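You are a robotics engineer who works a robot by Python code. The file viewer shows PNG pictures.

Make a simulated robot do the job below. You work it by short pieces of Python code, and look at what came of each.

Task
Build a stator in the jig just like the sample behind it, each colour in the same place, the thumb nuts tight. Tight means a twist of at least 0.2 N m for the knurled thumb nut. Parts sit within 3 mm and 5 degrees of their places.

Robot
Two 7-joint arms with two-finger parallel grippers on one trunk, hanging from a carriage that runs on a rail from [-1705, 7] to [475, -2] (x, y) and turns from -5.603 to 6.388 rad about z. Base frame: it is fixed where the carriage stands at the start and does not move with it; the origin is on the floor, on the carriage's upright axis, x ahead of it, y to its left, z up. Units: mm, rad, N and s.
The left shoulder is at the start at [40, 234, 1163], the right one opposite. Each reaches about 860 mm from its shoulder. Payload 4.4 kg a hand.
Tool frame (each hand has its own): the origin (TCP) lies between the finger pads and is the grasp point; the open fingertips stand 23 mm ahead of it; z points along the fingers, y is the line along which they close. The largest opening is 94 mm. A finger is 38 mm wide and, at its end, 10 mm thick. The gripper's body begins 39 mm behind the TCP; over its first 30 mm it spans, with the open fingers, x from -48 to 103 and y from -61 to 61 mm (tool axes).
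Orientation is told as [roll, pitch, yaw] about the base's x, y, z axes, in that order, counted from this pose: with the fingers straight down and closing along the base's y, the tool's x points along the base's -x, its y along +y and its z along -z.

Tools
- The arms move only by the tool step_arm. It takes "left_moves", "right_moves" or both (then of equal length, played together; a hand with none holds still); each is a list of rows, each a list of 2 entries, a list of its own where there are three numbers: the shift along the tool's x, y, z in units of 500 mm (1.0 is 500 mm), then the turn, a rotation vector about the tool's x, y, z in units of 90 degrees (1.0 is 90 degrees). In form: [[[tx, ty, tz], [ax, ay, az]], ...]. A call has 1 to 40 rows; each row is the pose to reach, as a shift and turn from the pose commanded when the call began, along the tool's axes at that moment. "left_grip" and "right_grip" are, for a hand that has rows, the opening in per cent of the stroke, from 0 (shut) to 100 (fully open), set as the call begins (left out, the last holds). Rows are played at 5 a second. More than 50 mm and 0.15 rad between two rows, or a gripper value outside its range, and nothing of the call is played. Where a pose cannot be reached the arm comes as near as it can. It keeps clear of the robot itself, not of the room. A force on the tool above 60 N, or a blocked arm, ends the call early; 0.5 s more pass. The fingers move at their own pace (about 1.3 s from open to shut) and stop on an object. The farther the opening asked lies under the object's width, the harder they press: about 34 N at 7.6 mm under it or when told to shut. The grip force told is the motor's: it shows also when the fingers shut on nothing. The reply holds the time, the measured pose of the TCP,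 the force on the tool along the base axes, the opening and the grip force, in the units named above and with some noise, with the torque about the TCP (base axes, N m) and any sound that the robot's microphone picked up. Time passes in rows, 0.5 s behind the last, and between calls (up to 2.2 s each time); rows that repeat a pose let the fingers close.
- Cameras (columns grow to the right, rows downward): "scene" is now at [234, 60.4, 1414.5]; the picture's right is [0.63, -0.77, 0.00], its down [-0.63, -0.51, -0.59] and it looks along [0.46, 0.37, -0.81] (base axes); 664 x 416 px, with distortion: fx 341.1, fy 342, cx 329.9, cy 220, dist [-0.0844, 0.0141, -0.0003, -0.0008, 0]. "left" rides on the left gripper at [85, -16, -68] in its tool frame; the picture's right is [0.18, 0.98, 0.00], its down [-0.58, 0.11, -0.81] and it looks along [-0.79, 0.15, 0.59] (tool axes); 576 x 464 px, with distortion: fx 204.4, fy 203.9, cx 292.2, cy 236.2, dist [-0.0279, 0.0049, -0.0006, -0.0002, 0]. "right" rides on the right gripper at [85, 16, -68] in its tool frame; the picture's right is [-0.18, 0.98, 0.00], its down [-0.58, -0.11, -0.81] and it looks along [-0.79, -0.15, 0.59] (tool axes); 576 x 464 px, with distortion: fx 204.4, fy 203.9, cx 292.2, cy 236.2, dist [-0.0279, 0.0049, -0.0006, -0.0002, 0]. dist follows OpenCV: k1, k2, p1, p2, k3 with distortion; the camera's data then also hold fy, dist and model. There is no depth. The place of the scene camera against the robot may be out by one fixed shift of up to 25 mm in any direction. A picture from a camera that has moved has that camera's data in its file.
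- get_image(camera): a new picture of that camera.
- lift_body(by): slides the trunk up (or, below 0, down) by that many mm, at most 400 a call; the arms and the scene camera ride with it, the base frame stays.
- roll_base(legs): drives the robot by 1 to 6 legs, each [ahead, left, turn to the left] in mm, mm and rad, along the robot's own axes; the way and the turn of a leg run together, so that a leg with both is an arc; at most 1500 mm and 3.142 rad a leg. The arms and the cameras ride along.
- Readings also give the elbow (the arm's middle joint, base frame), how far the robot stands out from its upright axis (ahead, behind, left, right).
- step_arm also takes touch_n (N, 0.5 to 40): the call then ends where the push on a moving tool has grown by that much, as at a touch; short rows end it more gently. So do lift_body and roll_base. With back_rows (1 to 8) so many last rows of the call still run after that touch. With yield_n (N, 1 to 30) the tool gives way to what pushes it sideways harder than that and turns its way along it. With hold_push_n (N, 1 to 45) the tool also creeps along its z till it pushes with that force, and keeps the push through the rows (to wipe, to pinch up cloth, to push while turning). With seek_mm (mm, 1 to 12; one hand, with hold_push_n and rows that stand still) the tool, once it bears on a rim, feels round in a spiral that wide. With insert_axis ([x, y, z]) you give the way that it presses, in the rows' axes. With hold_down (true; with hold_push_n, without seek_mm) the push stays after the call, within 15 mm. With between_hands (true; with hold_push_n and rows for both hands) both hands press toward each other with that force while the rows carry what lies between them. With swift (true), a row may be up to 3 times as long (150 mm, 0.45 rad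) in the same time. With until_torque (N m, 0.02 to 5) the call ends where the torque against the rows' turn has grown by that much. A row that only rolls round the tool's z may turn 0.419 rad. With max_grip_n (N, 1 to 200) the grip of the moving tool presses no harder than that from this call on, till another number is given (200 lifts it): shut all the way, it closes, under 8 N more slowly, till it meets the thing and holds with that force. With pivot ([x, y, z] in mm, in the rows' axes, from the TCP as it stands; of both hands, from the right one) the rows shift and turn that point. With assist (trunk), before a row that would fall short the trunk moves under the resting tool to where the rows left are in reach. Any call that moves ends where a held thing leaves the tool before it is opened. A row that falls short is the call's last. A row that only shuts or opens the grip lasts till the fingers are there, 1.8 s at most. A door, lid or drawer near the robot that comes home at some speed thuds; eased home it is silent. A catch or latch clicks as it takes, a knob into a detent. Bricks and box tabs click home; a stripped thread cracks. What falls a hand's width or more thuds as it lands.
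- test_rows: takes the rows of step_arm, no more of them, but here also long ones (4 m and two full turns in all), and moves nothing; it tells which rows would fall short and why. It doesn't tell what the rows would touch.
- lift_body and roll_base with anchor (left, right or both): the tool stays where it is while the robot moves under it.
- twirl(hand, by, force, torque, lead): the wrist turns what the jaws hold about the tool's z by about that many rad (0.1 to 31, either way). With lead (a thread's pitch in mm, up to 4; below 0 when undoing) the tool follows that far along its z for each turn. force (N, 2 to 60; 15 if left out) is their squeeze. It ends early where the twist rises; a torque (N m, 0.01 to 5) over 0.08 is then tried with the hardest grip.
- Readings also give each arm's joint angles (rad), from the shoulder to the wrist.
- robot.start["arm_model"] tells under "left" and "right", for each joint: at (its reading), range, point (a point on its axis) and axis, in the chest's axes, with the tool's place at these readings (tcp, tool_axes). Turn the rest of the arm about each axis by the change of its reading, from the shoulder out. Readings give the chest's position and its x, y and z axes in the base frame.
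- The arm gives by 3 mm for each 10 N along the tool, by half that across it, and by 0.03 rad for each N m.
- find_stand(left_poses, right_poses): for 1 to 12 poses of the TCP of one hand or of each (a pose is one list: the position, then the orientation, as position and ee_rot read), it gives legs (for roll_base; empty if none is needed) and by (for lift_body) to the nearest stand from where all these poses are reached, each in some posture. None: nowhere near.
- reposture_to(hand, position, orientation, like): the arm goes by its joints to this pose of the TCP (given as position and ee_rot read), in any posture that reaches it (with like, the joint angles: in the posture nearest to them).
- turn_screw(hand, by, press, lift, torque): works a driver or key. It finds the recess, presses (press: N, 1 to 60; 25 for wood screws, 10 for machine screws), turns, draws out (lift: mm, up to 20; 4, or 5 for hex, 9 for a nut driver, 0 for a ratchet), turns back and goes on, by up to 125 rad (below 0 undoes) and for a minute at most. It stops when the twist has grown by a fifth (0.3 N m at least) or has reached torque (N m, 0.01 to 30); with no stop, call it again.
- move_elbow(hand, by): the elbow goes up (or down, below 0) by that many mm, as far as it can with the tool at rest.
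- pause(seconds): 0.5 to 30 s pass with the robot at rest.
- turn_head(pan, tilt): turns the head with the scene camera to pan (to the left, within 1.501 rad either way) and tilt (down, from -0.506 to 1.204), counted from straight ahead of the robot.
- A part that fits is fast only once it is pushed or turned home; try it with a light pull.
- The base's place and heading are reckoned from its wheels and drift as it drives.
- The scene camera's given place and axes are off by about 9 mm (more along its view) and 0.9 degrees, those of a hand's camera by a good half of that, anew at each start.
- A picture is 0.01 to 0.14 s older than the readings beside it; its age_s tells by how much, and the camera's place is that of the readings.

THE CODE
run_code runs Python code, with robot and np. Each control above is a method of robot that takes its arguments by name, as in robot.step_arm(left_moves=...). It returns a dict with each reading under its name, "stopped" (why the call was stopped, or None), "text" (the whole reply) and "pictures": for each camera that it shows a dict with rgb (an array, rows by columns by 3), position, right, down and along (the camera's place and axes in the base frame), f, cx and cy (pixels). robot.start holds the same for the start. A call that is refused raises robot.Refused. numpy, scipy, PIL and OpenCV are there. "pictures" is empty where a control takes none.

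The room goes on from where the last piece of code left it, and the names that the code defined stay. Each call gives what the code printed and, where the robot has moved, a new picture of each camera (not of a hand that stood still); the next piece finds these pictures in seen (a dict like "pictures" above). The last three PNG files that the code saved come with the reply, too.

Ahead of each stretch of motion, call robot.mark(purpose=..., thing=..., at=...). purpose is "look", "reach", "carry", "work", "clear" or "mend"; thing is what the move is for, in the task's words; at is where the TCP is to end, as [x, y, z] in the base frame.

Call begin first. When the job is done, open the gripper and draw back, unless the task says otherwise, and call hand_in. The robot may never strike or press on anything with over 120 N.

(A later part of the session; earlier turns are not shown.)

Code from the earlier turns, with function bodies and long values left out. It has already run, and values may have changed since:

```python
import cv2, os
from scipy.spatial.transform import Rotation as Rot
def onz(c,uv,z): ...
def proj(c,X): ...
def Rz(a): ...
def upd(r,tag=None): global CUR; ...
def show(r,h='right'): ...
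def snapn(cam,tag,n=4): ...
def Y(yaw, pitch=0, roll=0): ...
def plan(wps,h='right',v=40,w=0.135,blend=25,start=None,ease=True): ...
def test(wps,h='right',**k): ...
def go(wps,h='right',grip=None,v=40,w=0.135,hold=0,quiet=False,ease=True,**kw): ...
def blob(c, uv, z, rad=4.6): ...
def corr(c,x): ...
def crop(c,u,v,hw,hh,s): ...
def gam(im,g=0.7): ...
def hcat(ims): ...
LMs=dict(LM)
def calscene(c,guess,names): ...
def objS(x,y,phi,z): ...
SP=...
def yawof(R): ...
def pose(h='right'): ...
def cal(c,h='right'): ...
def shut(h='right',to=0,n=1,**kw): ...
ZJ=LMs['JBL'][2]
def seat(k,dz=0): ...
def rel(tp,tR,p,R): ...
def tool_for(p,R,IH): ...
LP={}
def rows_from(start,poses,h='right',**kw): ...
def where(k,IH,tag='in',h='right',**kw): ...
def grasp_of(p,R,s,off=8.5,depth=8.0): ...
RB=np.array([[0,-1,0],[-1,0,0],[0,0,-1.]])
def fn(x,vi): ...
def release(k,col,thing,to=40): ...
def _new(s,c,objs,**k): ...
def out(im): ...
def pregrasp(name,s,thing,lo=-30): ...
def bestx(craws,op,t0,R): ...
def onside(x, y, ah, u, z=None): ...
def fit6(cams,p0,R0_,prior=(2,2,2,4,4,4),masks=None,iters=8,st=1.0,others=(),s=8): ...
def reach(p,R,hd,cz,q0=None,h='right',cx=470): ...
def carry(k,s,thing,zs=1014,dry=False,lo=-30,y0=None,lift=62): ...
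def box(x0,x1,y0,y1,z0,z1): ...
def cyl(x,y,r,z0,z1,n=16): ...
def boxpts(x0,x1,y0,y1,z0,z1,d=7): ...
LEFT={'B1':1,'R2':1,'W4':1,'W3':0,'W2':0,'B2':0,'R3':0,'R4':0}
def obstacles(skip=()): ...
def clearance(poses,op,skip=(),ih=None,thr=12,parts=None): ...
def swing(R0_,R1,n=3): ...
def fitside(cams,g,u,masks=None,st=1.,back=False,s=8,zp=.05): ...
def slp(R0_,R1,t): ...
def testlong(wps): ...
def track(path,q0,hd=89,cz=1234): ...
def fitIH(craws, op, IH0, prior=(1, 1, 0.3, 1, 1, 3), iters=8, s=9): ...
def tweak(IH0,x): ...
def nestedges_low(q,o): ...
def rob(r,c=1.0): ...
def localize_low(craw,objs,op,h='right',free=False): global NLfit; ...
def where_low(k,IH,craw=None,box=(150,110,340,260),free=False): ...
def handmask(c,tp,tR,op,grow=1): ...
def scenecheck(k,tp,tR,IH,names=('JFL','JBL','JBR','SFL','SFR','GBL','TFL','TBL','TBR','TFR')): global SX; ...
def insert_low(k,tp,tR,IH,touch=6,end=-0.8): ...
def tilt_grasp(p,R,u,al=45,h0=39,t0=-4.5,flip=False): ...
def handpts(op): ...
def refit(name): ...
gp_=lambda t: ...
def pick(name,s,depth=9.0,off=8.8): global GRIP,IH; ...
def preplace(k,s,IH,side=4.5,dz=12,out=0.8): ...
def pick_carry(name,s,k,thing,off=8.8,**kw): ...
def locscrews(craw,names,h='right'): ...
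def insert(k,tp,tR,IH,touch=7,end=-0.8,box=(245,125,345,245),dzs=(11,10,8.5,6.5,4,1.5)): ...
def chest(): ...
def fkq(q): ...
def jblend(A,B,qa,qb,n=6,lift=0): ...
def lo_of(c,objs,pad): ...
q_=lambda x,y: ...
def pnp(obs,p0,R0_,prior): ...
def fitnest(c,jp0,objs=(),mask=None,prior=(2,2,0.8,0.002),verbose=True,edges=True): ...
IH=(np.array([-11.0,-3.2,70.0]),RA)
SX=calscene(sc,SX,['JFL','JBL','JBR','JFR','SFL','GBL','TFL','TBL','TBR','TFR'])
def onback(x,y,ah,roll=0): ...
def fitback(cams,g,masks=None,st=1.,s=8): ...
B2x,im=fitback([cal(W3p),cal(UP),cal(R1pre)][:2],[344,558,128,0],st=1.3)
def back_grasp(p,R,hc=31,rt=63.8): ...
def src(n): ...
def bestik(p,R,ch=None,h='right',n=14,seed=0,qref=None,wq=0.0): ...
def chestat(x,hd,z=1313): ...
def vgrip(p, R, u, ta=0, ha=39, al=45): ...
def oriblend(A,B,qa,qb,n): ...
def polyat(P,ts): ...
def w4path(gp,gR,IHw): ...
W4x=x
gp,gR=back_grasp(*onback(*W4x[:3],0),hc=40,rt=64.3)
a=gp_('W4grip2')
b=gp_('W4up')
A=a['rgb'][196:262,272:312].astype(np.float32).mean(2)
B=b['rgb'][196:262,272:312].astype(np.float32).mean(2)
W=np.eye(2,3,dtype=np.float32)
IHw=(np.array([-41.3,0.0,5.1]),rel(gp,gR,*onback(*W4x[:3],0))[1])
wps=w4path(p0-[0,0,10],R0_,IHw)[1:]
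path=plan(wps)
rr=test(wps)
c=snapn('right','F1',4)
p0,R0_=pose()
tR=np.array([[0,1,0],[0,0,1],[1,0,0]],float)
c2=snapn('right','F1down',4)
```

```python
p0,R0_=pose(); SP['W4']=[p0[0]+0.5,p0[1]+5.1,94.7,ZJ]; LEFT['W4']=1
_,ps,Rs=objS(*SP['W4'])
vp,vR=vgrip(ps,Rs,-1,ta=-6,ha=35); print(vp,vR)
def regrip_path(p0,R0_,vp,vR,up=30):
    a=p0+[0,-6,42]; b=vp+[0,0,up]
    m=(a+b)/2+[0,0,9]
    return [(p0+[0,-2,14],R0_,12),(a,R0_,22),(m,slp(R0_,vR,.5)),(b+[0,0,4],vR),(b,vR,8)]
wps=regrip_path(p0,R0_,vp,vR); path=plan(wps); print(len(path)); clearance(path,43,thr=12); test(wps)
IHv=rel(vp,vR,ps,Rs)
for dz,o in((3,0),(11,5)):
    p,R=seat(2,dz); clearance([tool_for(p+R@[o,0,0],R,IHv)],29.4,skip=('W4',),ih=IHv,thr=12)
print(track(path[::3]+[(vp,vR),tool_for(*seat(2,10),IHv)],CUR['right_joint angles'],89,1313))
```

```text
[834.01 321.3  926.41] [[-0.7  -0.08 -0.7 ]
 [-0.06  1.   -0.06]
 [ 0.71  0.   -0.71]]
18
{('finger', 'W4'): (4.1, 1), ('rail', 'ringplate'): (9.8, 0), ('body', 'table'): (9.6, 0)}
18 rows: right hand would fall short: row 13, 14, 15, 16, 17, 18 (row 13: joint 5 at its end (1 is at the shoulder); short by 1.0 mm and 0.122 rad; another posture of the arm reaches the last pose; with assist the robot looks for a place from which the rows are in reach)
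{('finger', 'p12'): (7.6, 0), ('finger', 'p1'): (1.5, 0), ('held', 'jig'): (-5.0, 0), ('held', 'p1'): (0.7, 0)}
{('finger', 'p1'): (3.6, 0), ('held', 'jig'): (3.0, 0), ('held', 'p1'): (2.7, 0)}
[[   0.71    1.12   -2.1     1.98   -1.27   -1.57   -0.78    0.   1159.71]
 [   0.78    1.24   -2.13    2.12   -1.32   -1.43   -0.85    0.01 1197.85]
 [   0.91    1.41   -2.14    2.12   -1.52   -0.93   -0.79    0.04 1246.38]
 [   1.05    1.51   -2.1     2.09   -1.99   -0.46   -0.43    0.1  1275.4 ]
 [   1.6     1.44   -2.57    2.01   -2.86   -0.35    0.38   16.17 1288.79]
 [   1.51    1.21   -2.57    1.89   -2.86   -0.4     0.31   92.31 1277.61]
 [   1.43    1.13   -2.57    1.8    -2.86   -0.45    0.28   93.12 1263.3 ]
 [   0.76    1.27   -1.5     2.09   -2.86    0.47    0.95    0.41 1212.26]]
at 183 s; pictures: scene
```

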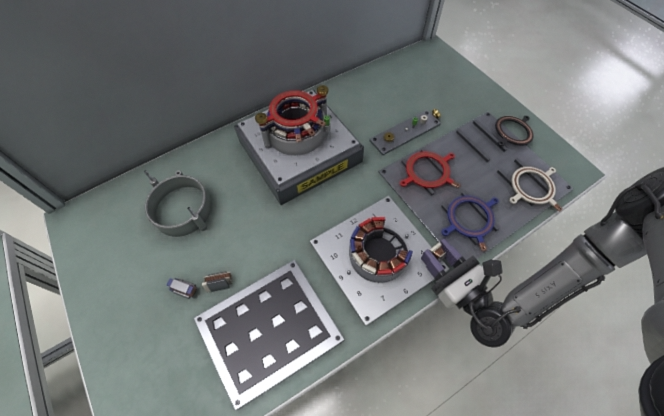

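```python
qn=np.array(CUR['right_joint angles'])
def sols(p,R,ch=None,refs=None):
    for q0 in refs or ([0.8,1.2,-1.6,2,0.5,-1,-2],[0.8,1.2,-1.6,2,0.5,-1,2],[0.8,1.2,-1.6,2,-1.5,-1,0],[0.8,1.2,-1.6,2,-2,1,0],[0.8,1.2,-1.6,2,1.5,1,0],[0.3,1.2,-1.,2,-1.5,1,0]):
        e,m,q=bestik(p,R,ch,n=1,qref=np.array(q0,float),wq=.3); print('  ',round(e,1),round(m,2),q)
print('V at F'); sols(vp+[0,0,30],vR)
for k in (2,3,4): print('pocket',k); sols(*tool_for(*seat(k,10),IHv))
```

```text
V at F
   0.0 0.59 [ 1.13  1.42 -1.83  1.92 -0.9   0.8  -1.74]
   0.0 0.59 [ 0.69  1.42 -1.34  1.92  2.16 -0.85  1.46]
   0.0 0.59 [ 0.83  1.43 -1.5   1.92 -0.95  0.83 -1.7 ]
   0.0 0.59 [ 0.67  1.42 -1.33  1.92 -0.98  0.86 -1.68]
   0.0 0.59 [ 1.    1.42 -1.69  1.92  2.22 -0.81  1.42]
   0.0 0.59 [ 0.15  1.36 -0.72  1.92 -1.1   0.96 -1.6 ]
pocket 2
   0.0 0.43 [ 0.81  1.27 -1.55  2.09  0.25 -0.46 -2.16]
   0.0 0.42 [-0.13  0.15  0.3   2.09  0.7  -1.39  2.47]
   0.0 0.43 [ 1.17  1.25 -1.98  2.09  0.05 -0.44 -1.87]
   0.0 0.42 [-0.13  0.93 -0.31  2.09 -2.39  0.77  0.07]
   0.1 0.0 [ 1.56  1.14 -2.47  2.09  2.86  0.46  1.74]
   0.0 0.42 [-0.16  0.83 -0.21  2.09 -2.37  0.84 -0.04]
pocket 3
   0.0 0.28 [ 0.68  1.21 -1.49  2.24 -0.04 -1.01 -1.59]
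   19.4 0.0 [ 1.51  1.03 -2.57  2.23  2.86  1.06  2.15]
   0.0 0.28 [ 1.08  1.19 -1.97  2.24 -0.09 -1.03 -1.39]
   6.5 0.0 [-0.25  0.06  0.24  2.23 -2.86  1.22 -0.18]
   19.4 0.0 [ 1.51  1.03 -2.57  2.23  2.86  1.06  2.15]
   6.5 0.0 [-0.25  0.06  0.24  2.23 -2.86  1.22 -0.18]
pocket 4
   0.0 0.23 [ 0.46  1.02 -1.26  2.29 -0.04 -1.59 -1.35]
   0.0 0.05 [-0.29  0.16 -0.07  2.29  2.81  1.35  0.64]
   0.0 0.23 [ 1.06  1.01 -1.97  2.29  0.07 -1.59 -1.  ]
   13.0 0.0 [ 1.54  0.72 -2.57  2.28 -2.86  1.53  2.58]
   0.0 0.05 [-0.29  0.15 -0.06  2.29  2.81  1.34  0.62]
   13.0 0.0 [ 1.54  0.72 -2.57  2.28 -2.86  1.53  2.58]
at 183 s; pictures: none, as the robot has not moved
```

```python
vp,vR=grasp_of(ps,Rs,-1,10.8,14.3); print(vp,yawof(vR))
def regrip_path(p0,R0_,vp,vR,up=26,bend=(0,0,0)):
    a=p0+[0,-6,42]; b=vp+[0,0,up]
    m=(a+b)/2+[0,0,9]
    return [(p0+[0,-2,14],R0_,12),(a,R0_,22),(m,Rot.from_rotvec(bend).as_matrix()@slp(R0_,vR,.5)),(b+[0,0,4],vR),(b,vR,8)]
wps=regrip_path(p0,R0_,vp,vR,bend=(0,-0.12,0)); path=plan(wps); print(len(path)); clearance(path,43,thr=12); test(wps)
print(track(path[::3],CUR['right_joint angles'],89,1313))
IHv=rel(vp,vR,ps,Rs); clearance([tool_for(*seat(2,0),IHv)],29.4,skip=('W4',),thr=12);clearance([tool_for(*seat(2,0),IHv)],37,skip=('W4',),thr=12)
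```

```text
[835.98 321.46 926.71] -175.3
20
{('finger', 'W4'): (4.1, 1), ('rail', 'ringplate'): (9.8, 0), ('body', 'table'): (9.7, 0)}
20 rows: every row is in reach
[[   0.71    1.12   -2.1     1.98   -1.27   -1.57   -0.78    0.   1159.72]
 [   0.75    1.21   -2.09    2.15   -1.18   -1.54   -0.84    0.01 1186.03]
 [   0.78    1.22   -2.01    2.31   -0.76   -1.57   -0.82    0.02 1193.33]
 [   0.85    1.23   -1.89    2.4    -0.27   -1.59   -0.76    0.03 1204.26]
 [   0.92    1.27   -1.77    2.41    0.21   -1.48   -0.67    0.03 1222.49]
 [   0.99    1.31   -1.67    2.34    0.68   -1.33   -0.64    0.03 1239.96]
 [   1.01    1.33   -1.61    2.22    1.08   -1.2    -0.69    0.02 1248.55]]
{('finger', 'p1'): (1.5, 0)}
{('finger', 'p1'): (4.0, 0), ('finger', 'p5'): (11.8, 0)}
at 183 s; pictures: scene
```

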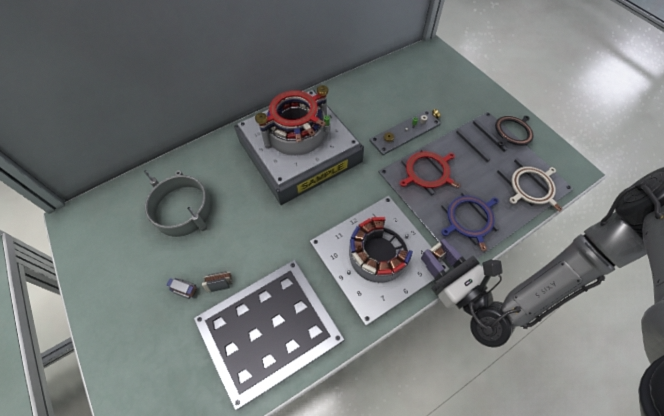

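```python
robot.mark(purpose='reach',thing='white segment (grip anew from above)',at=list(vp))
r=shut(to=42)
r=go(wps)
craw=refit('W4')
```

```text
t 184.0 stop None p [825.1, 314.6, 903.5] rot [1.623, 1.566, 0.049] F [-0.9, 0.2, -0.2] T [0.01, 0.01, 0.0] open 41.9 0.1 q [0.705, 1.107, -2.103, 1.963, -1.265, -1.567, -0.778]
   ["right joints allow a turn about the tool's z of: [3.84, -2.269]"]
t 188.5 stop None p [837.2, 324.5, 952.7] rot [0.0, 0.001, -3.055] F [-0.5, -0.1, -0.2] T [0.01, 0.04, 0.01] open 41.9 0.0 q [0.986, 1.326, -1.587, 2.204, 1.089, -1.199, -0.703]
   ["right joints allow a turn about the tool's z of: [3.665, -2.269]"]
stand [826.82 319.23  92.83 861.68] 0.15
d [ 1.37  1.65 -1.87 -0.03]
at 188 s; pictures: scene, right, o55.png
```

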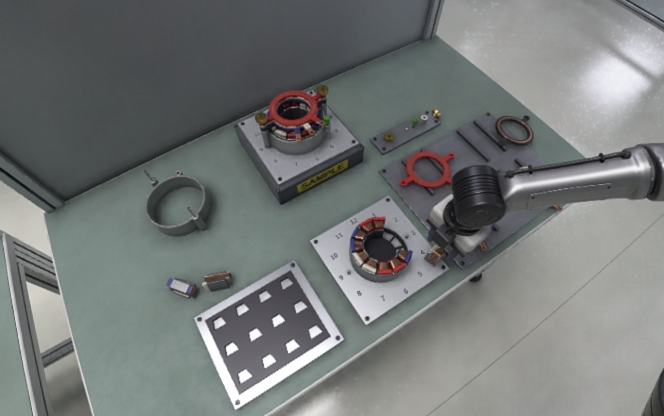

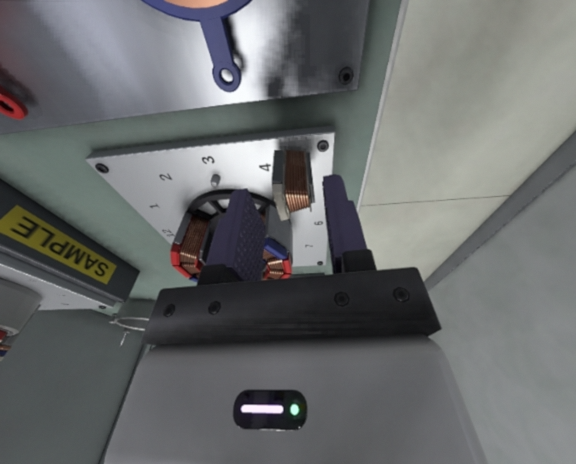

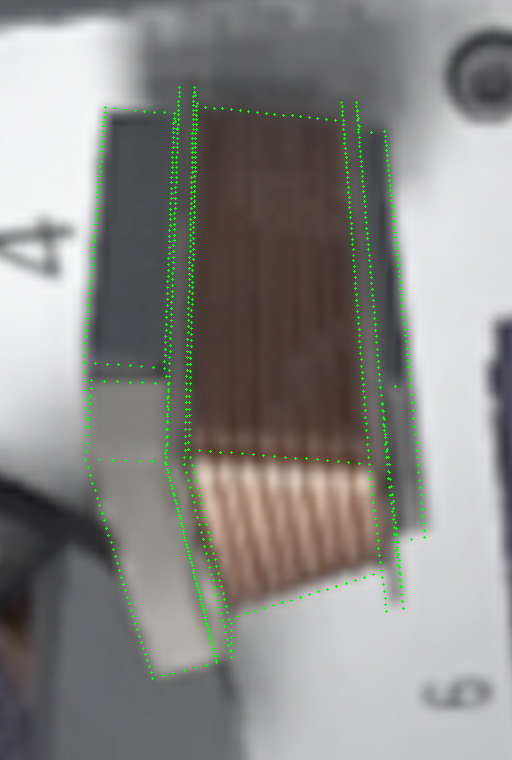

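```python
robot.mark(purpose='reach',thing='white segment',at=list(grasp_of(*objS(*SP['W4'])[1:],-1,11.3,14.3)[0]))
out(pick('W4',-1,depth=14.3,off=11.3))
print(RB)
p0,R0_=pose(); tp,tR=preplace(2,-1,IH,side=4.5,dz=12,out=1.0)
wps=[(p0+[0,0,8],R0_,8),(p0+[0,8,20],R0_,16),(np.r_[(p0[:2]+tp[:2])/2+[10,0],p0[2]+21],slp(R0_,tR,.55),26),(tp+[2,-4,5],tR,24),(tp,tR,8)]
clearance(plan(wps),29.4,ih=IH,thr=10); rr=test(wps)
```

```text
t 190.6 stop None p [835.5, 322.9, 927.7] rot [-0.001, -0.002, -3.093] F [-0.5, -0.7, 0.4] T [0.02, 0.0, 0.03] open 29.4 33.3 q [0.942, 1.297, -1.602, 2.159, 1.044, -1.154, -0.66]
   ["right joints allow a turn about the tool's z of: [3.665, -2.443]"]
IH [-11.71   2.65  65.81] expected -11.066885431129005
[[ 0. -1.  0.]
 [-1.  0.  0.]
 [ 0.  0. -1.]]
{('held', 'jig'): (1.9, 0), ('finger', 'p1'): (7.4, 12), ('held', 'p1'): (5.3, 12)}
13 rows: every row is in reach
at 191 s; pictures: scene, right, o56.png
```

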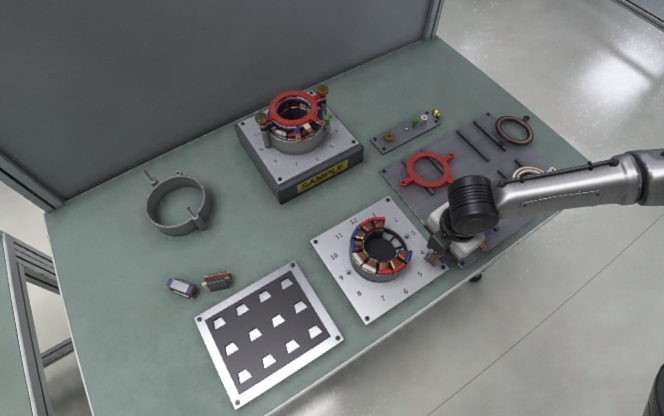

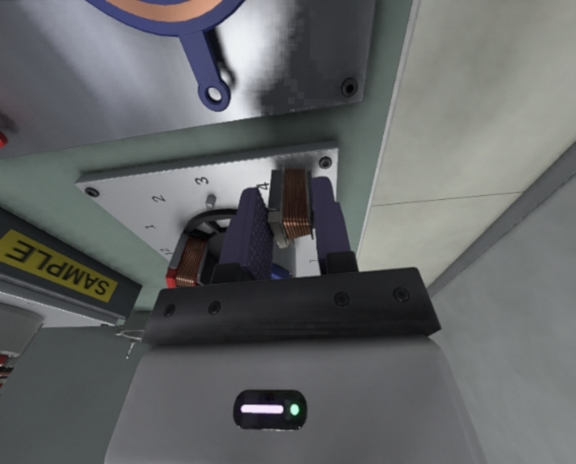

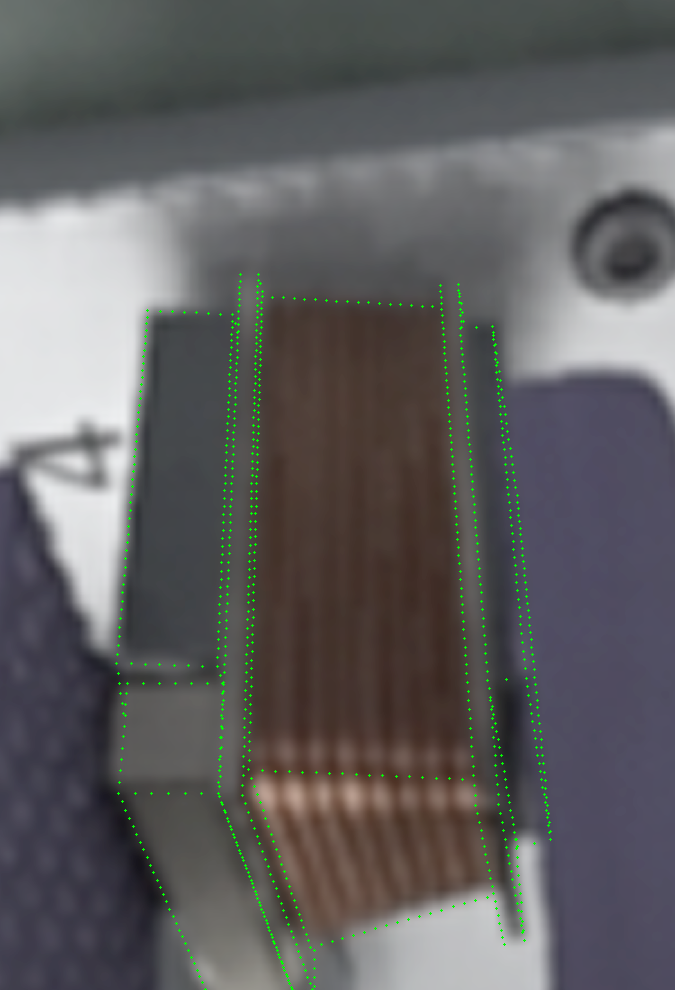

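```python
robot.mark(purpose='carry',thing='white segment to place 2',at=list(tool_for(*seat(2),IH)[0]))
r=go(wps)
if not r['stopped']:
    l,tp,tR,im=where(2,IH); out(im)
```

```text
t 193.5 stop None p [788.6, 406.7, 940.3] rot [0.005, 0.0, 2.091] F [0.5, 0.0, -2.7] T [-0.03, 0.01, 0.01] open 29.4 34.1 q [0.967, 1.072, -1.459, 1.983, 1.136, -1.304, 0.415]
   ["right joints allow a turn about the tool's z of: [2.618, -3.491]"]
nest [-0.42  0.41  0.15] -0.18 n 59 screws {}
seg err [ 0.35 -5.85 12.66] [ 0.06  0.28 -0.04]
at 194 s; pictures: scene, right, o57.png
```

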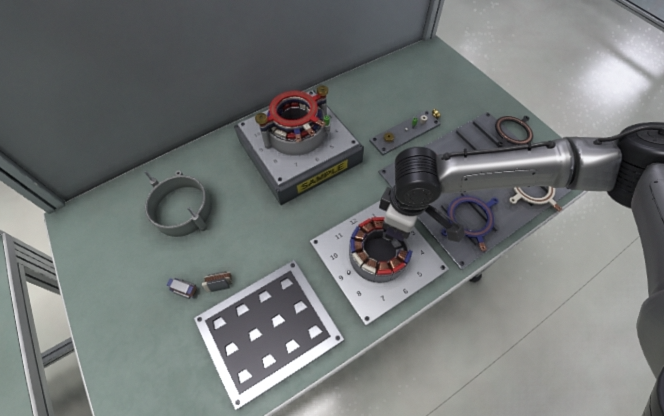

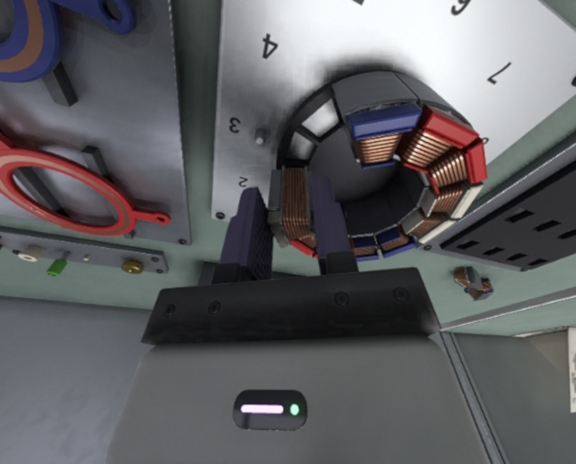

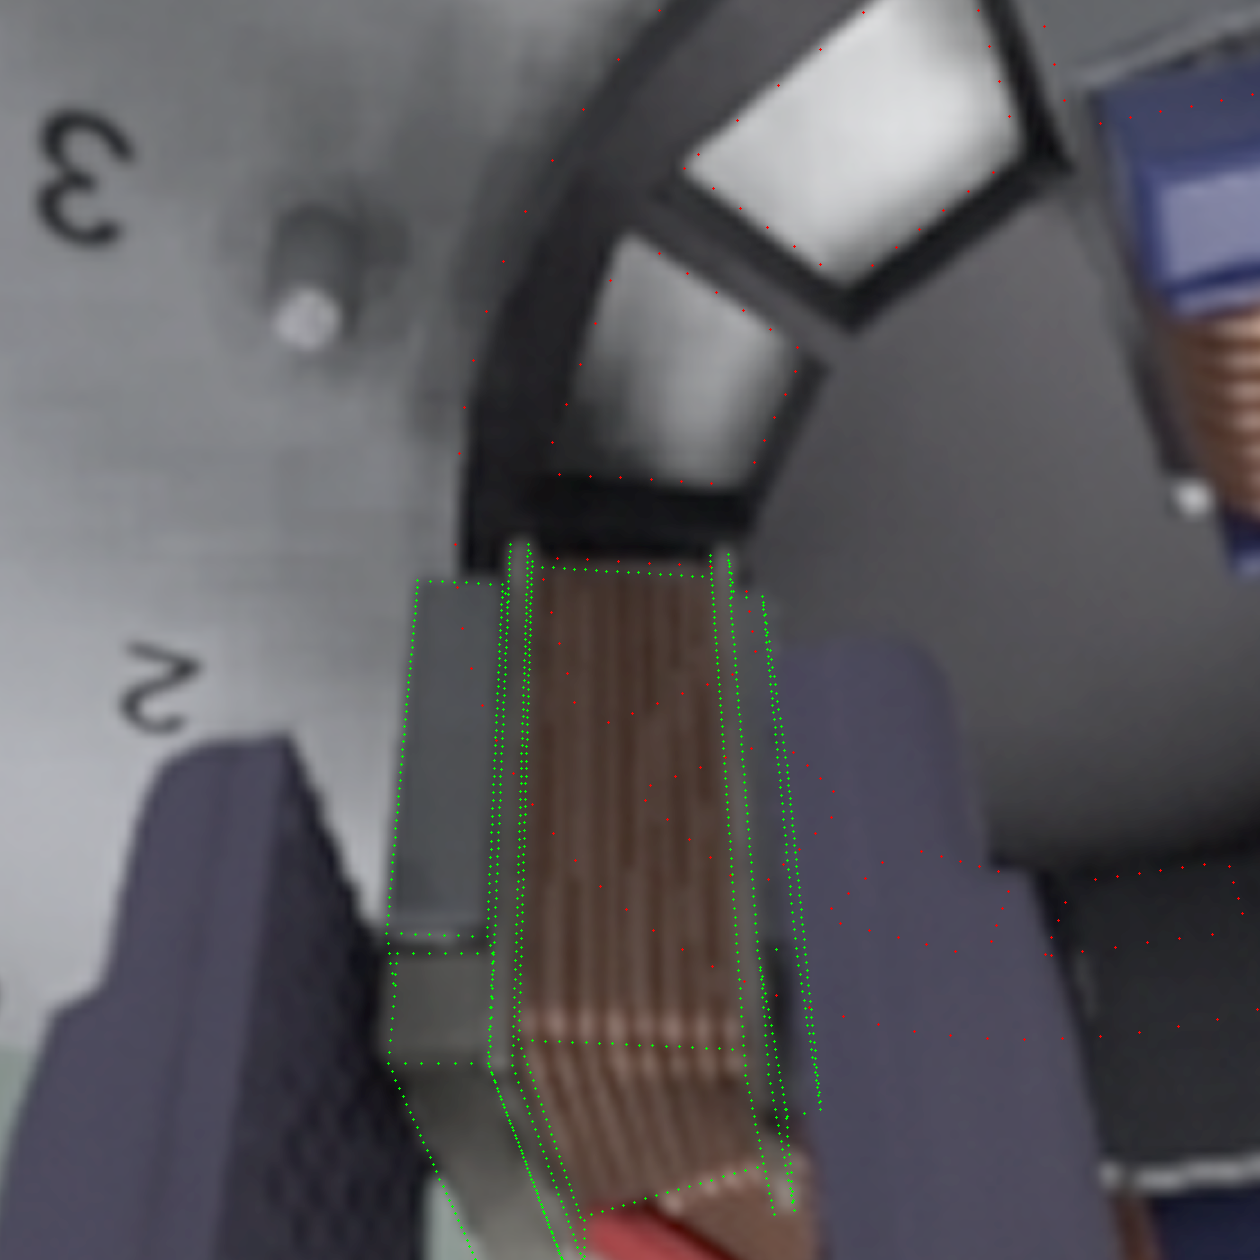

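```python
l,tp,tR=insert(2,tp,tR,IH)
```

```text
t 195.3 stop None p [785.4, 412.6, 928.4] rot [-0.006, -0.005, 2.093] F [0.3, 0.0, 1.2] T [-0.01, -0.02, 0.01] open 29.4 34.2 q [0.979, 1.047, -1.497, 1.953, 1.117, -1.278, 0.424]
   ["right joints allow a turn about the tool's z of: [2.618, -3.491]"]
nest [-0.43  0.88 -0.34] -0.18 n 51 screws {}
seg err [ 0.29  0.65 -0.34] [ 0.23 -0.2  -0.01]
at 195 s; pictures: scene, right, o58.png
```

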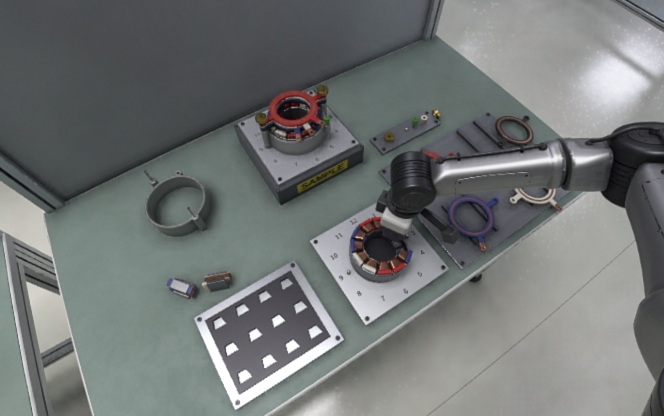

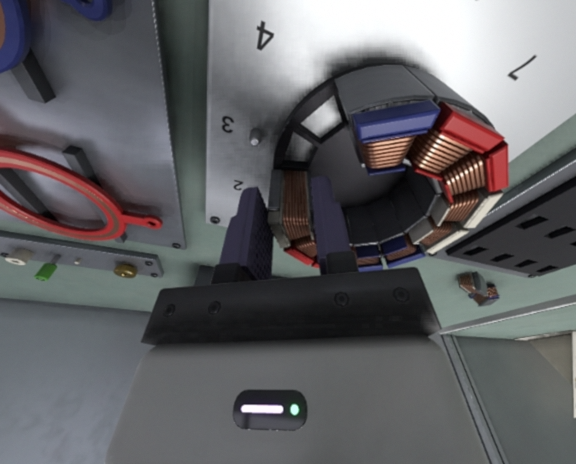

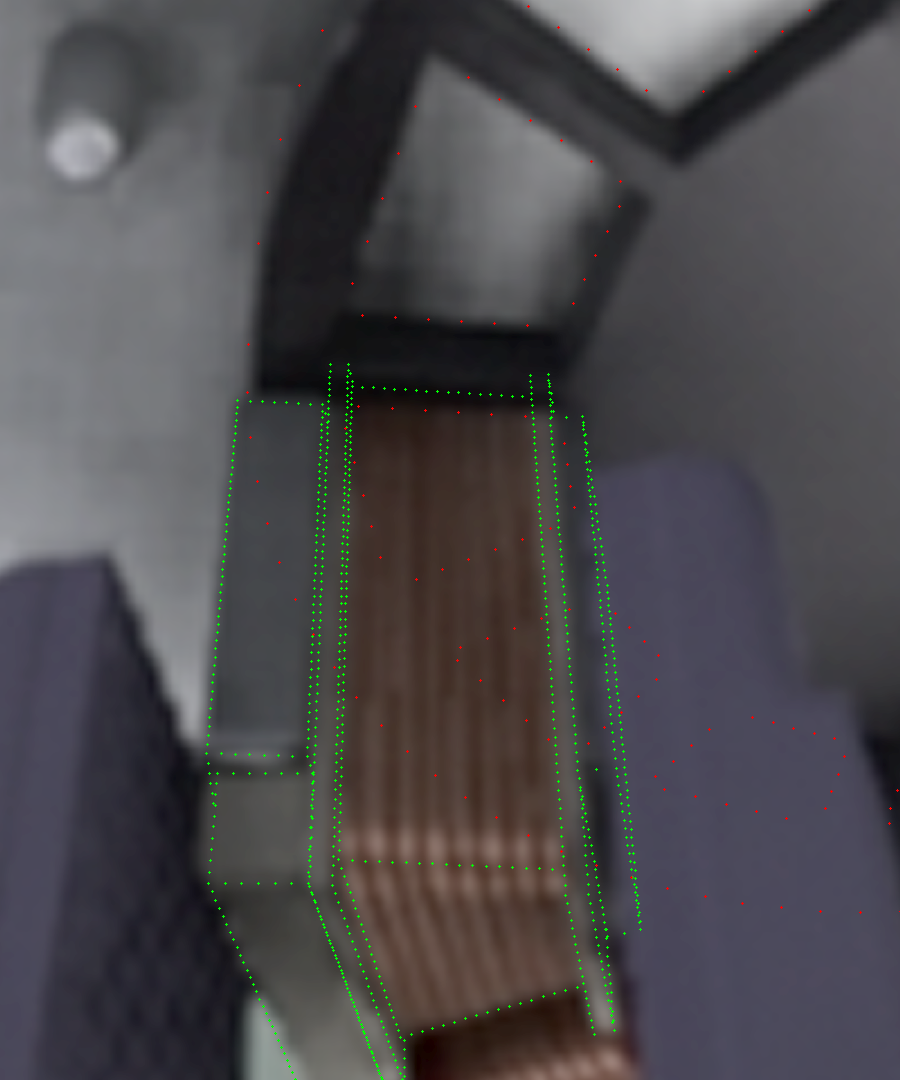

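```python
HOR=np.array([[0,1,0],[0,0,1],[1,0,0]],float)
g2=tilt_grasp(*LP['W2'],1,al=90,h0=59,flip=True); print(g2)
print('W2 pick'); sols(*g2,refs=[[1.2,0.1,-1.6,1,1.3,-1.3,k] for k in(-2.4,2.4)])
gb=back_grasp(*onback(*B2x[:3],0),hc=40,rt=64.3); print(gb[0],yawof(gb[1]))
print('B2 pick'); sols(*gb,refs=[[1.2,0.1,-1.6,1,1.3,-1.3,k] for k in(-2.4,2.4)])
for nm,phi in(('W2',180),('B2',90)):
    _,ps,Rs=objS(826,320,phi,ZJ); v=vgrip(ps,Rs,1,0,38); print(nm,'V at F'); sols(*v,refs=[[0.8,1.2,-1.9,2.1,0,-1.5,-1]])
IHv=rel(*v,ps,Rs)
for k in(3,4):
    print('pocket',k); sols(*tool_for(*seat(k,4),IHv),refs=[[1.3,0.6,-2,1.3,2,-1.6,0.5],[1.0,0.9,-1.5,1.3,2,-1.6,0.5]])
```

```text
(array([403.99, 540.65, 879.82]), array([[-0.94,  0.33, -0.09],
       [ 0.35,  0.91, -0.24],
       [-0.  , -0.26, -0.97]]))
W2 pick
   79.7 0.0 [ 1.31  0.01 -1.98  1.22  1.57 -1.06 -3.  ]
   0.0 0.28 [ 1.02 -0.12 -1.36  0.73  1.25 -1.45  2.73]
[336.49 568.48 873.31] -51.47158179560505
B2 pick
   5.8 0.0 [ 1.12 -0.4  -1.74  0.36  1.39 -1.18 -3.  ]
   36.0 0.0 [ 0.79 -0.4  -0.51  0.64  0.14 -1.46  3.  ]
W2 V at F
   0.0 0.19 [ 0.89  1.36 -1.93  2.33 -0.3  -0.98 -1.34]
B2 V at F
   0.0 0.18 [ 1.3   0.86 -2.17  2.13  0.86 -1.82 -0.06]
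pocket 3
   0.0 0.44 [ 1.37  0.77 -2.04  1.5   1.97 -1.56  0.62]
   0.0 0.44 [ 1.36  0.78 -2.04  1.5   1.96 -1.57  0.62]
pocket 4
   0.0 0.6 [ 1.3   0.95 -1.97  1.61  2.12 -1.34  0.95]
   0.0 0.59 [ 1.17  0.97 -1.78  1.61  2.04 -1.42  0.99]
at 195 s; pictures: none, as the robot has not moved
```

```python
vW=vgrip(*objS(826,320,180,ZJ)[1:],1,0,38); vB=vgrip(*objS(826,320,90,ZJ)[1:],1,0,38)
PS={'W2':(g2,[1.2,0.3,-1.6,1,1.3,-1.3,2.4]),'B2':(gb,[1.2,0.3,-1.6,1,1.3,-1.3,-2.4]),'B2+':(gb,[1.2,0.3,-1.6,1,1.3,-1.3,2.4]),'F':((np.array([826,315,903.]),HOR),[0.3,1.15,-1.57,1.94,-1.37,-1.35,-0.81]),
 'vW':(vW,[0.89,1.36,-1.93,2.2,-0.3,-0.98,-1.34]),'vB':(vB,[1.3,0.86,-2.17,2.13,0.86,-1.82,-0.06]),'p3':(tool_for(*seat(3,4),IHv),[1.37,0.77,-2.04,1.5,1.97,-1.56,0.62]),'p4':(tool_for(*seat(4,4),IHv),[1.3,0.95,-1.97,1.61,2.12,-1.34,0.95]),
 'hous':((np.array([437,690,905.]),Y(210)),[1.2,0.3,-1.6,1,1.3,-1.3,-1])}
for ch in [(470,100,1313),(470,108,1313),(470,115,1313),(370,89,1313),(320,89,1313),(400,100,1313)]:
    print(ch)
    for n,(pr,q0) in PS.items():
        e,m,q=bestik(*pr,chestat(*ch),n=1,qref=np.array(q0,float),wq=.2); print(f'   {n:5s} {e:5.1f} {m:5.2f}',q)
```

```text
(470, 100, 1313)
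   W2      0.0  0.19 [ 0.8   0.1  -0.93  1.06  0.91 -1.64  2.81]
   B2      0.0  0.29 [ 1.19 -0.04 -1.79  0.81  1.42 -1.17 -2.71]
   B2+    34.8  0.00 [ 1.1  -0.4   0.96  0.03 -1.11 -1.2   3.  ]
   F       0.0  0.53 [-0.32  1.19 -1.03  1.98 -1.45 -1.42 -0.79]
   vW      0.0  0.14 [ 0.74  1.52 -1.97  2.37 -0.49 -1.05 -1.11]
   vB      0.0  0.17 [ 1.18  1.1  -2.12  2.24  0.8  -1.84  0.01]
   p3      0.0  0.50 [ 1.31  1.06 -2.01  1.66  1.93 -1.51  0.67]
   p4      0.0  0.60 [ 1.25  1.22 -1.97  1.75  2.1  -1.26  0.95]
   hous    5.2  0.15 [ 1.21 -0.12 -1.57  0.19  1.46 -1.22 -1.59]
(470, 108, 1313)
   W2      0.0  0.21 [ 0.61  0.15 -0.59  1.24  0.68 -1.8   2.77]
   B2      0.0  0.46 [ 1.26  0.16 -1.9   1.04  1.48 -1.09 -2.55]
   B2+     0.0  0.01 [ 0.6  -0.39  0.11  1.04 -0.38 -1.64  2.89]
   F       0.0  0.48 [-0.62  1.16 -0.81  1.98 -1.48 -1.52 -0.75]
   vW      0.0  0.13 [ 0.57  1.6  -1.97  2.39 -0.64 -1.14 -0.91]
   vB      0.0  0.19 [ 1.06  1.26 -2.06  2.3   0.76 -1.81  0.07]
   p3      0.0  0.55 [ 1.26  1.25 -1.98  1.75  1.9  -1.46  0.68]
   p4      0.0  0.60 [ 1.19  1.4  -1.97  1.82  2.1  -1.19  0.93]
   hous    0.0  0.66 [ 1.19  0.26 -1.54  0.72  1.37 -1.25 -1.29]
(470, 115, 1313)
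   W2      0.0  0.16 [ 0.51  0.24 -0.44  1.38  0.66 -1.85  2.8 ]
   B2      0.0  0.57 [ 1.27  0.34 -1.9   1.2   1.44 -1.07 -2.43]
   B2+     0.0  0.04 [ 0.54 -0.37  0.24  1.21 -0.44 -1.68  2.82]
   F       0.0  0.32 [-0.71  1.17 -0.83  1.97 -1.45 -1.69 -0.69]
   vW      0.0  0.13 [ 0.4   1.62 -1.97  2.39 -0.75 -1.25 -0.73]
   vB      0.0  0.17 [ 0.93  1.39 -2.02  2.34  0.72 -1.76  0.14]
   p3      0.0  0.60 [ 1.19  1.42 -1.97  1.82  1.9  -1.4   0.68]
   p4      0.0  0.60 [ 1.12  1.56 -1.97  1.88  2.12 -1.12  0.88]
   hous    0.0  0.77 [ 1.17  0.49 -1.55  0.95  1.37 -1.24 -1.16]
(370, 89, 1313)
   W2      0.0  0.28 [ 0.97  0.15 -1.29  1.03  1.21 -1.51  2.72]
   B2      0.0  0.17 [ 1.21 -0.04 -1.85  0.88  1.44 -1.15 -2.83]
   B2+     0.0  0.04 [ 0.65 -0.36 -0.27  0.88 -0.11 -1.61  2.88]
   F       0.0  0.70 [ 0.3   1.3  -1.58  1.82 -1.44 -1.31 -0.53]
   vW      0.0  0.35 [ 0.91  1.56 -1.91  2.17 -0.37 -0.63 -1.28]
   vB      0.0  0.28 [ 1.22  1.14 -2.05  2.08  0.67 -1.72 -0.36]
   p3      0.0  0.38 [ 1.37  0.9  -2.06  1.39  1.91 -1.63  0.4 ]
   p4      0.0  0.54 [ 1.31  1.05 -1.98  1.45  2.12 -1.46  0.72]
   hous   16.7  0.15 [ 1.21 -0.17 -1.61  0.18  1.48 -1.2  -1.74]
(320, 89, 1313)
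   W2      0.0  0.30 [ 0.97  0.26 -1.31  1.11  1.25 -1.5   2.7 ]
   B2      0.0  0.19 [ 1.26  0.08 -1.92  1.02  1.48 -1.09 -2.81]
   B2+     0.0  0.12 [ 0.6  -0.28 -0.25  1.02 -0.08 -1.67  2.81]
   F       0.0  0.71 [ 0.31  1.35 -1.58  1.72 -1.48 -1.29 -0.38]
   vW      0.0  0.45 [ 0.92  1.62 -1.91  2.06 -0.45 -0.47 -1.2 ]
   vB      0.0  0.38 [ 1.2   1.25 -2.01  2.03  0.62 -1.63 -0.48]
   p3      0.0  0.35 [ 1.36  0.94 -2.07  1.29  1.88 -1.65  0.27]
   p4      0.0  0.48 [ 1.31  1.08 -2.    1.34  2.12 -1.52  0.59]
   hous    7.8  0.15 [ 1.21 -0.1  -1.62  0.18  1.52 -1.21 -1.81]
(400, 100, 1313)
   W2      0.0  0.21 [ 0.75  0.27 -0.92  1.22  0.97 -1.67  2.79]
   B2      0.0  0.37 [ 1.27  0.15 -1.94  1.08  1.49 -1.07 -2.63]
   B2+     0.0  0.06 [ 0.56 -0.34 -0.04  1.08 -0.26 -1.67  2.84]
   F       0.0  0.58 [-0.43  1.29 -0.94  1.89 -1.47 -1.42 -0.58]
   vW      0.0  0.25 [ 0.74  1.67 -1.97  2.26 -0.61 -0.82 -0.99]
   vB      0.0  0.26 [ 1.1   1.31 -2.03  2.21  0.66 -1.74 -0.19]
   p3      0.0  0.45 [ 1.31  1.16 -2.02  1.58  1.89 -1.56  0.51]
   p4      0.0  0.60 [ 1.24  1.3  -1.97  1.64  2.11 -1.35  0.79]
   hous    0.0  0.57 [ 1.2   0.17 -1.55  0.61  1.39 -1.24 -1.45]
at 195 s; pictures: none, as the robot has not moved
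```

```python
release(2,'W','white segment',to=38)
p0,R0_=pose()
r=go([(p0+[0,0,20],R0_,14),(p0+[-8,4,85],Y(100),30)],grip=38)
PRE=snapn('right','preturn',4); SPRE=snapn('scene','spreturn',4)
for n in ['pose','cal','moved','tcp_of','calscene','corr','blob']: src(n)
print(LMs.keys())
```

```text
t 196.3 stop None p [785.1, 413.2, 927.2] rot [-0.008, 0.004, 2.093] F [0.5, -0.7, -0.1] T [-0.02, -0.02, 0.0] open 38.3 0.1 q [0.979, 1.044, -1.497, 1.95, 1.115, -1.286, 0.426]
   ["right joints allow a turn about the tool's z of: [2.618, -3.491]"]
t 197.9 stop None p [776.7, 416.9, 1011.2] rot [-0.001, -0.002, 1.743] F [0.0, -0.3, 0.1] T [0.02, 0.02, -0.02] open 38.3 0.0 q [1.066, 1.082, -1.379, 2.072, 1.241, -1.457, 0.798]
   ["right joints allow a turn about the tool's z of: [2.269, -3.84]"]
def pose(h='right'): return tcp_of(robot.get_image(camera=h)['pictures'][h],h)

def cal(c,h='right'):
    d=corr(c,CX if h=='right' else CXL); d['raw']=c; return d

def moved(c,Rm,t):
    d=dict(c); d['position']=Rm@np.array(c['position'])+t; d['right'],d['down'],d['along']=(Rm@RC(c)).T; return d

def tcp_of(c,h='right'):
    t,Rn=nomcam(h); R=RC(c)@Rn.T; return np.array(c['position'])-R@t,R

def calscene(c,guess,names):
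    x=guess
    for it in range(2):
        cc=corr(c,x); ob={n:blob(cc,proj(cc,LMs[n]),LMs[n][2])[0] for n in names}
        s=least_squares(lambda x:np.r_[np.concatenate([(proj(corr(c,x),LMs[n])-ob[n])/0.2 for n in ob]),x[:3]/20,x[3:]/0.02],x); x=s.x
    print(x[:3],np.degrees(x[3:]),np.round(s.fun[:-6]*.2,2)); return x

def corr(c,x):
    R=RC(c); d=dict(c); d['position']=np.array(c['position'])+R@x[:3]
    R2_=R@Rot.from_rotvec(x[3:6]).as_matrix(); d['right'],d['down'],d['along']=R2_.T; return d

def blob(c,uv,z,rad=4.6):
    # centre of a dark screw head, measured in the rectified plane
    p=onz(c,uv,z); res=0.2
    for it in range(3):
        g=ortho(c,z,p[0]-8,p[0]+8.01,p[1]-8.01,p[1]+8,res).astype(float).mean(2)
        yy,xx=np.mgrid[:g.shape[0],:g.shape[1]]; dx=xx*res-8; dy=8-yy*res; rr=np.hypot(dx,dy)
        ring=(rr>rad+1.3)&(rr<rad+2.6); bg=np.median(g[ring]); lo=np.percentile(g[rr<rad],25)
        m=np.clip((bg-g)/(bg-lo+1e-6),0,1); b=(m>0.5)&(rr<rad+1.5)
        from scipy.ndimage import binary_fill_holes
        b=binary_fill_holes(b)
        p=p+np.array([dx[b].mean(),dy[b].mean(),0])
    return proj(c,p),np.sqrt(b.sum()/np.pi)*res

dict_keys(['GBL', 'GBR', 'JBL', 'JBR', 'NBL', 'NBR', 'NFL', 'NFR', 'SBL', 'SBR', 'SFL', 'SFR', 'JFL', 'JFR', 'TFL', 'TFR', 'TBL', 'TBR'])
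at 198 s; pictures: scene, right
```

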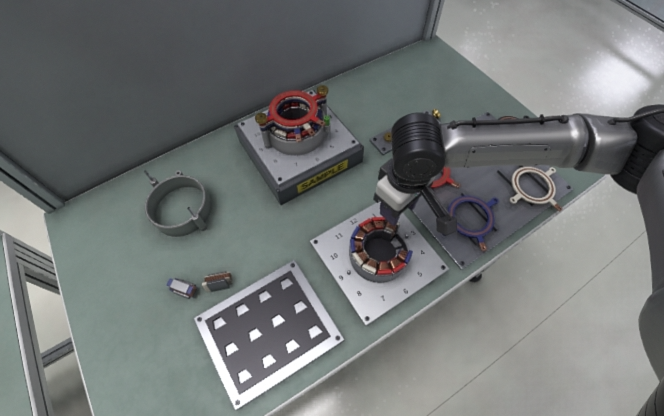

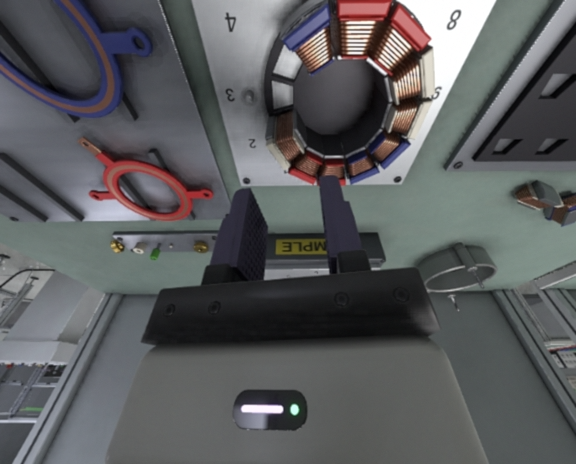

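```python
lp=locscrews(PRE,['JBL','JBR','TBR'])
robot.mark(purpose='reach',thing='white segment lying on its side',at=[404,541,880])
r=upd(robot.roll_base(legs=[[0,0,0.419]])); show(r); print(r['robot x, y, heading'],r['chest position'])
POST=snapn('right','postturn',4); SPOST=snapn('scene','spostturn',4)
```

```text
screws shift [-1.07  0.37 -0.15] [ 0.14 -0.37 -0.16  0.4  -0.09 -0.04]
t 199.4 stop None p [577.5, 504.1, 1011.7] rot [-0.003, 0.001, 2.164] F [-0.6, 0.5, 0.3] T [0.02, -0.01, -0.03] open 38.3 0.1 q [1.066, 1.082, -1.379, 2.072, 1.241, -1.459, 0.798]
[469.8, -1.5, 1.975] [470.5, -2.2, 1312.7]
at 199 s; pictures: scene, right, left
```

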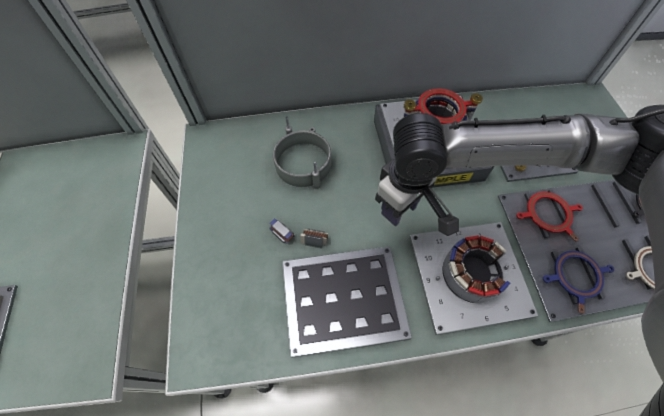

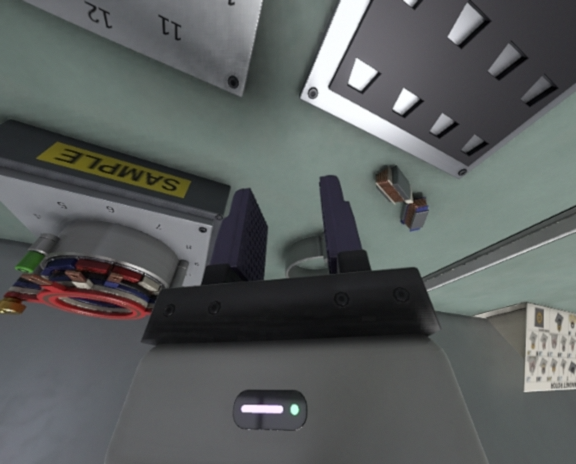

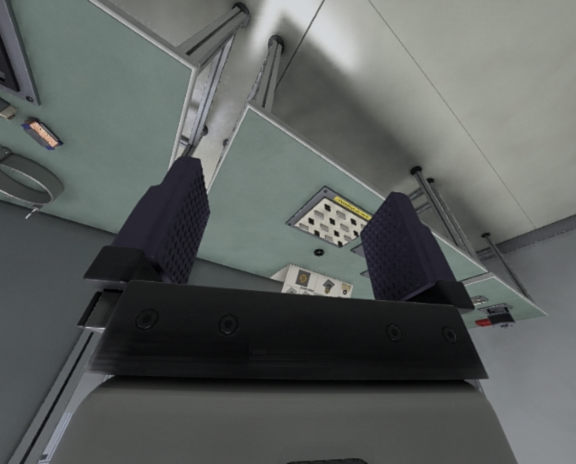

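```python
def drift(c,names):
    ob={n:blob(c,proj(c,LMs[n]),LMs[n][2])[0] for n in names}
    for n in names: print('  ',n,(onz(c,ob[n],LMs[n][2])-LMs[n])[:2])
    return ob
print('right post'); drift(cal(POST),['JBL','TBR','TBL','SFL'])
SX1=calscene(SPRE,SX,['JFL','JFR','JBL','TFL','TFR','TBL','TBR','SFL'])
print('scene pre'); drift(corr(SPRE,SX1),['JFL','JFR','JBL','TFL','TFR','TBL','TBR'])
print('scene post'); drift(corr(SPOST,SX1),['JFL','JFR','JBL','JBR','TFL','TFR','TBL','TBR'])
```

```text
right post
   JBL [-0.22  0.82]
   TBR [-0.17  0.39]
   TBL [0.35 0.31]
   SFL [-0.47  0.55]
[ 1.73 14.57 -9.87] [ 0.7  -0.95  0.46] [-0.01 -0.08  0.02  0.07 -0.02  0.01  0.06 -0.07  0.05  0.13 -0.04  0.05 -0.05 -0.12 -0.01  0.02]
scene pre
   JFL [-0.07 -0.15]
   JFR [0.07 0.15]
   JBL [ 0.04 -0.  ]
   TFL [-0.15 -0.06]
   TFR [0.06 0.27]
   TBL [0.11 0.04]
   TBR [-0.04 -0.31]
scene post
   JFL [ 2.04 -0.38]
   JFR [ 1.84 -0.3 ]
   JBL [ 2.13 -0.57]
   JBR [ 1.09 -1.22]
   TFL [ 2.29 -0.11]
   TFR [ 2.34 -0.11]
   TBL [ 2.65 -0.12]
   TBR [ 2.45 -0.79]
at 199 s; pictures: none, as the robot has not moved
```

```python
SX2=calscene(SPOST,SX1,['JFL','JFR','JBL','JBR','TFL','TFR','TBL','TBR'])
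p0,R0_=pose(); y0=yawof(R0_); print(y0)
g2=tilt_grasp(*LP['W2'],1,al=90,h0=59,flip=True)
def yawpath(y0,y1,P,n=6):
    Q=polyat(P,np.linspace(0,1,n+1)); return [(Q[i],Y(y0+(y1-y0)*i/n)) for i in range(1,n+1)]
for dy in (0,-6,-12):
    gR=Rz(np.radians(dy))@g2[1]; pre=g2[0]-gR[:,2]*38
    wps=yawpath(y0,300,[p0,[450,545,975]],4)+[(pre,gR),(g2[0],gR)]
    print(dy); testlong(wps)
print(track([(w[0],w[1]) for w in wps],CUR['right_joint angles'],113.2,1313))
```

```text
[ -2.8   17.22 -10.77] [ 0.91 -0.8   0.36] [ 0.08 -0.07 -0.08  0.09  0.01  0.07  0.06 -0.06  0.06 -0.04  0.02  0.06 -0.05  0.03 -0.1  -0.08]
124.02246081387614
0
every row is in reach
-6
every row is in reach
-12
every row is in reach
[[   1.12    0.99   -1.45    2.      1.24   -1.44    0.06    0.03 1216.19]
 [   1.18    0.9    -1.52    1.92    1.25   -1.41   -0.69    0.04 1215.79]
 [   1.23    0.81   -1.59    1.82    1.27   -1.38   -1.44    0.04 1217.67]
 [   1.27    0.71   -1.65    1.72    1.3    -1.34   -2.2     0.04 1220.49]
 [   1.14    0.59   -1.57    1.44    1.5    -1.22   -2.94    0.05 1174.78]
 [   1.08    0.55   -1.59    1.38    1.48   -1.17   -2.95    0.   1155.99]]
at 199 s; pictures: scene
```

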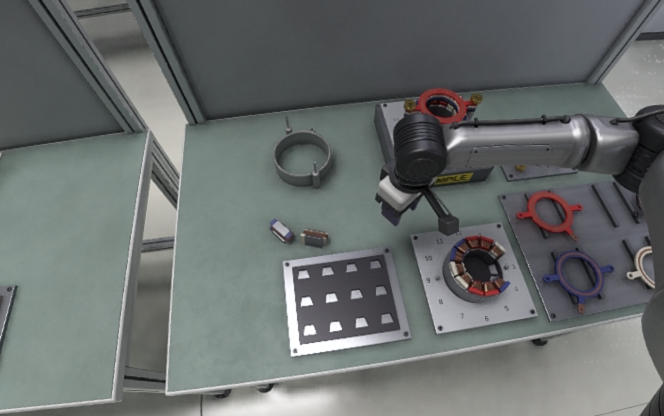

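```python
g2=tilt_grasp(*LP['W2'],1,al=90,h0=59,t0=-3.5,flip=True); gR=Rz(np.radians(-5))@g2[1]; pre=g2[0]-gR[:,2]*36
wps=yawpath(y0,290,[p0,[450,545,975]],4)+[(pre+[0,0,6],gR),(pre,gR,10)]
clearance(plan(wps),41,thr=15)
r=go(wps,grip=41,w=0.145)
c=snapn('right','W2pre',4); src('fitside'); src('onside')
out(cv2.resize(gam(c['rgb']),None,fx=2,fy=2,interpolation=cv2.INTER_CUBIC))
```

```text
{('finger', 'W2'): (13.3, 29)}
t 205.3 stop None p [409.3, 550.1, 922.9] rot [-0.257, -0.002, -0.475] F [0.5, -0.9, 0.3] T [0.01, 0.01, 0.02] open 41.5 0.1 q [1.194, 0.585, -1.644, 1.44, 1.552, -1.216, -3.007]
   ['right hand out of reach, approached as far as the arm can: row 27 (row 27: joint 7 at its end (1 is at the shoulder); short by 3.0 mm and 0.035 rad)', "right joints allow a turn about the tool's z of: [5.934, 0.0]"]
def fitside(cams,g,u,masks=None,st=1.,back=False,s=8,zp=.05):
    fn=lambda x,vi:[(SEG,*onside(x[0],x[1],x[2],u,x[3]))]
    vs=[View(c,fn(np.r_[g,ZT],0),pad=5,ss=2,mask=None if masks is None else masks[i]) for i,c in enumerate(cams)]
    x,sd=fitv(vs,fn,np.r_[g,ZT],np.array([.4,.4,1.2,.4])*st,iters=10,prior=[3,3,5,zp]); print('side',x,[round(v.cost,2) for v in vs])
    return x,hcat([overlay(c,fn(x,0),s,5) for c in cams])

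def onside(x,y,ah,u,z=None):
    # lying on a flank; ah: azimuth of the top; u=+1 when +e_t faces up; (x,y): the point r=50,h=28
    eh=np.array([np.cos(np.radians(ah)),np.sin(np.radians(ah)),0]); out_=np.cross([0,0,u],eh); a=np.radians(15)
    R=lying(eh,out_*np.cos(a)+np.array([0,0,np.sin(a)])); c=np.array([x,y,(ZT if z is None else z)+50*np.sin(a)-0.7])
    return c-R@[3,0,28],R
at 205 s; pictures: scene, right, o59.png
```

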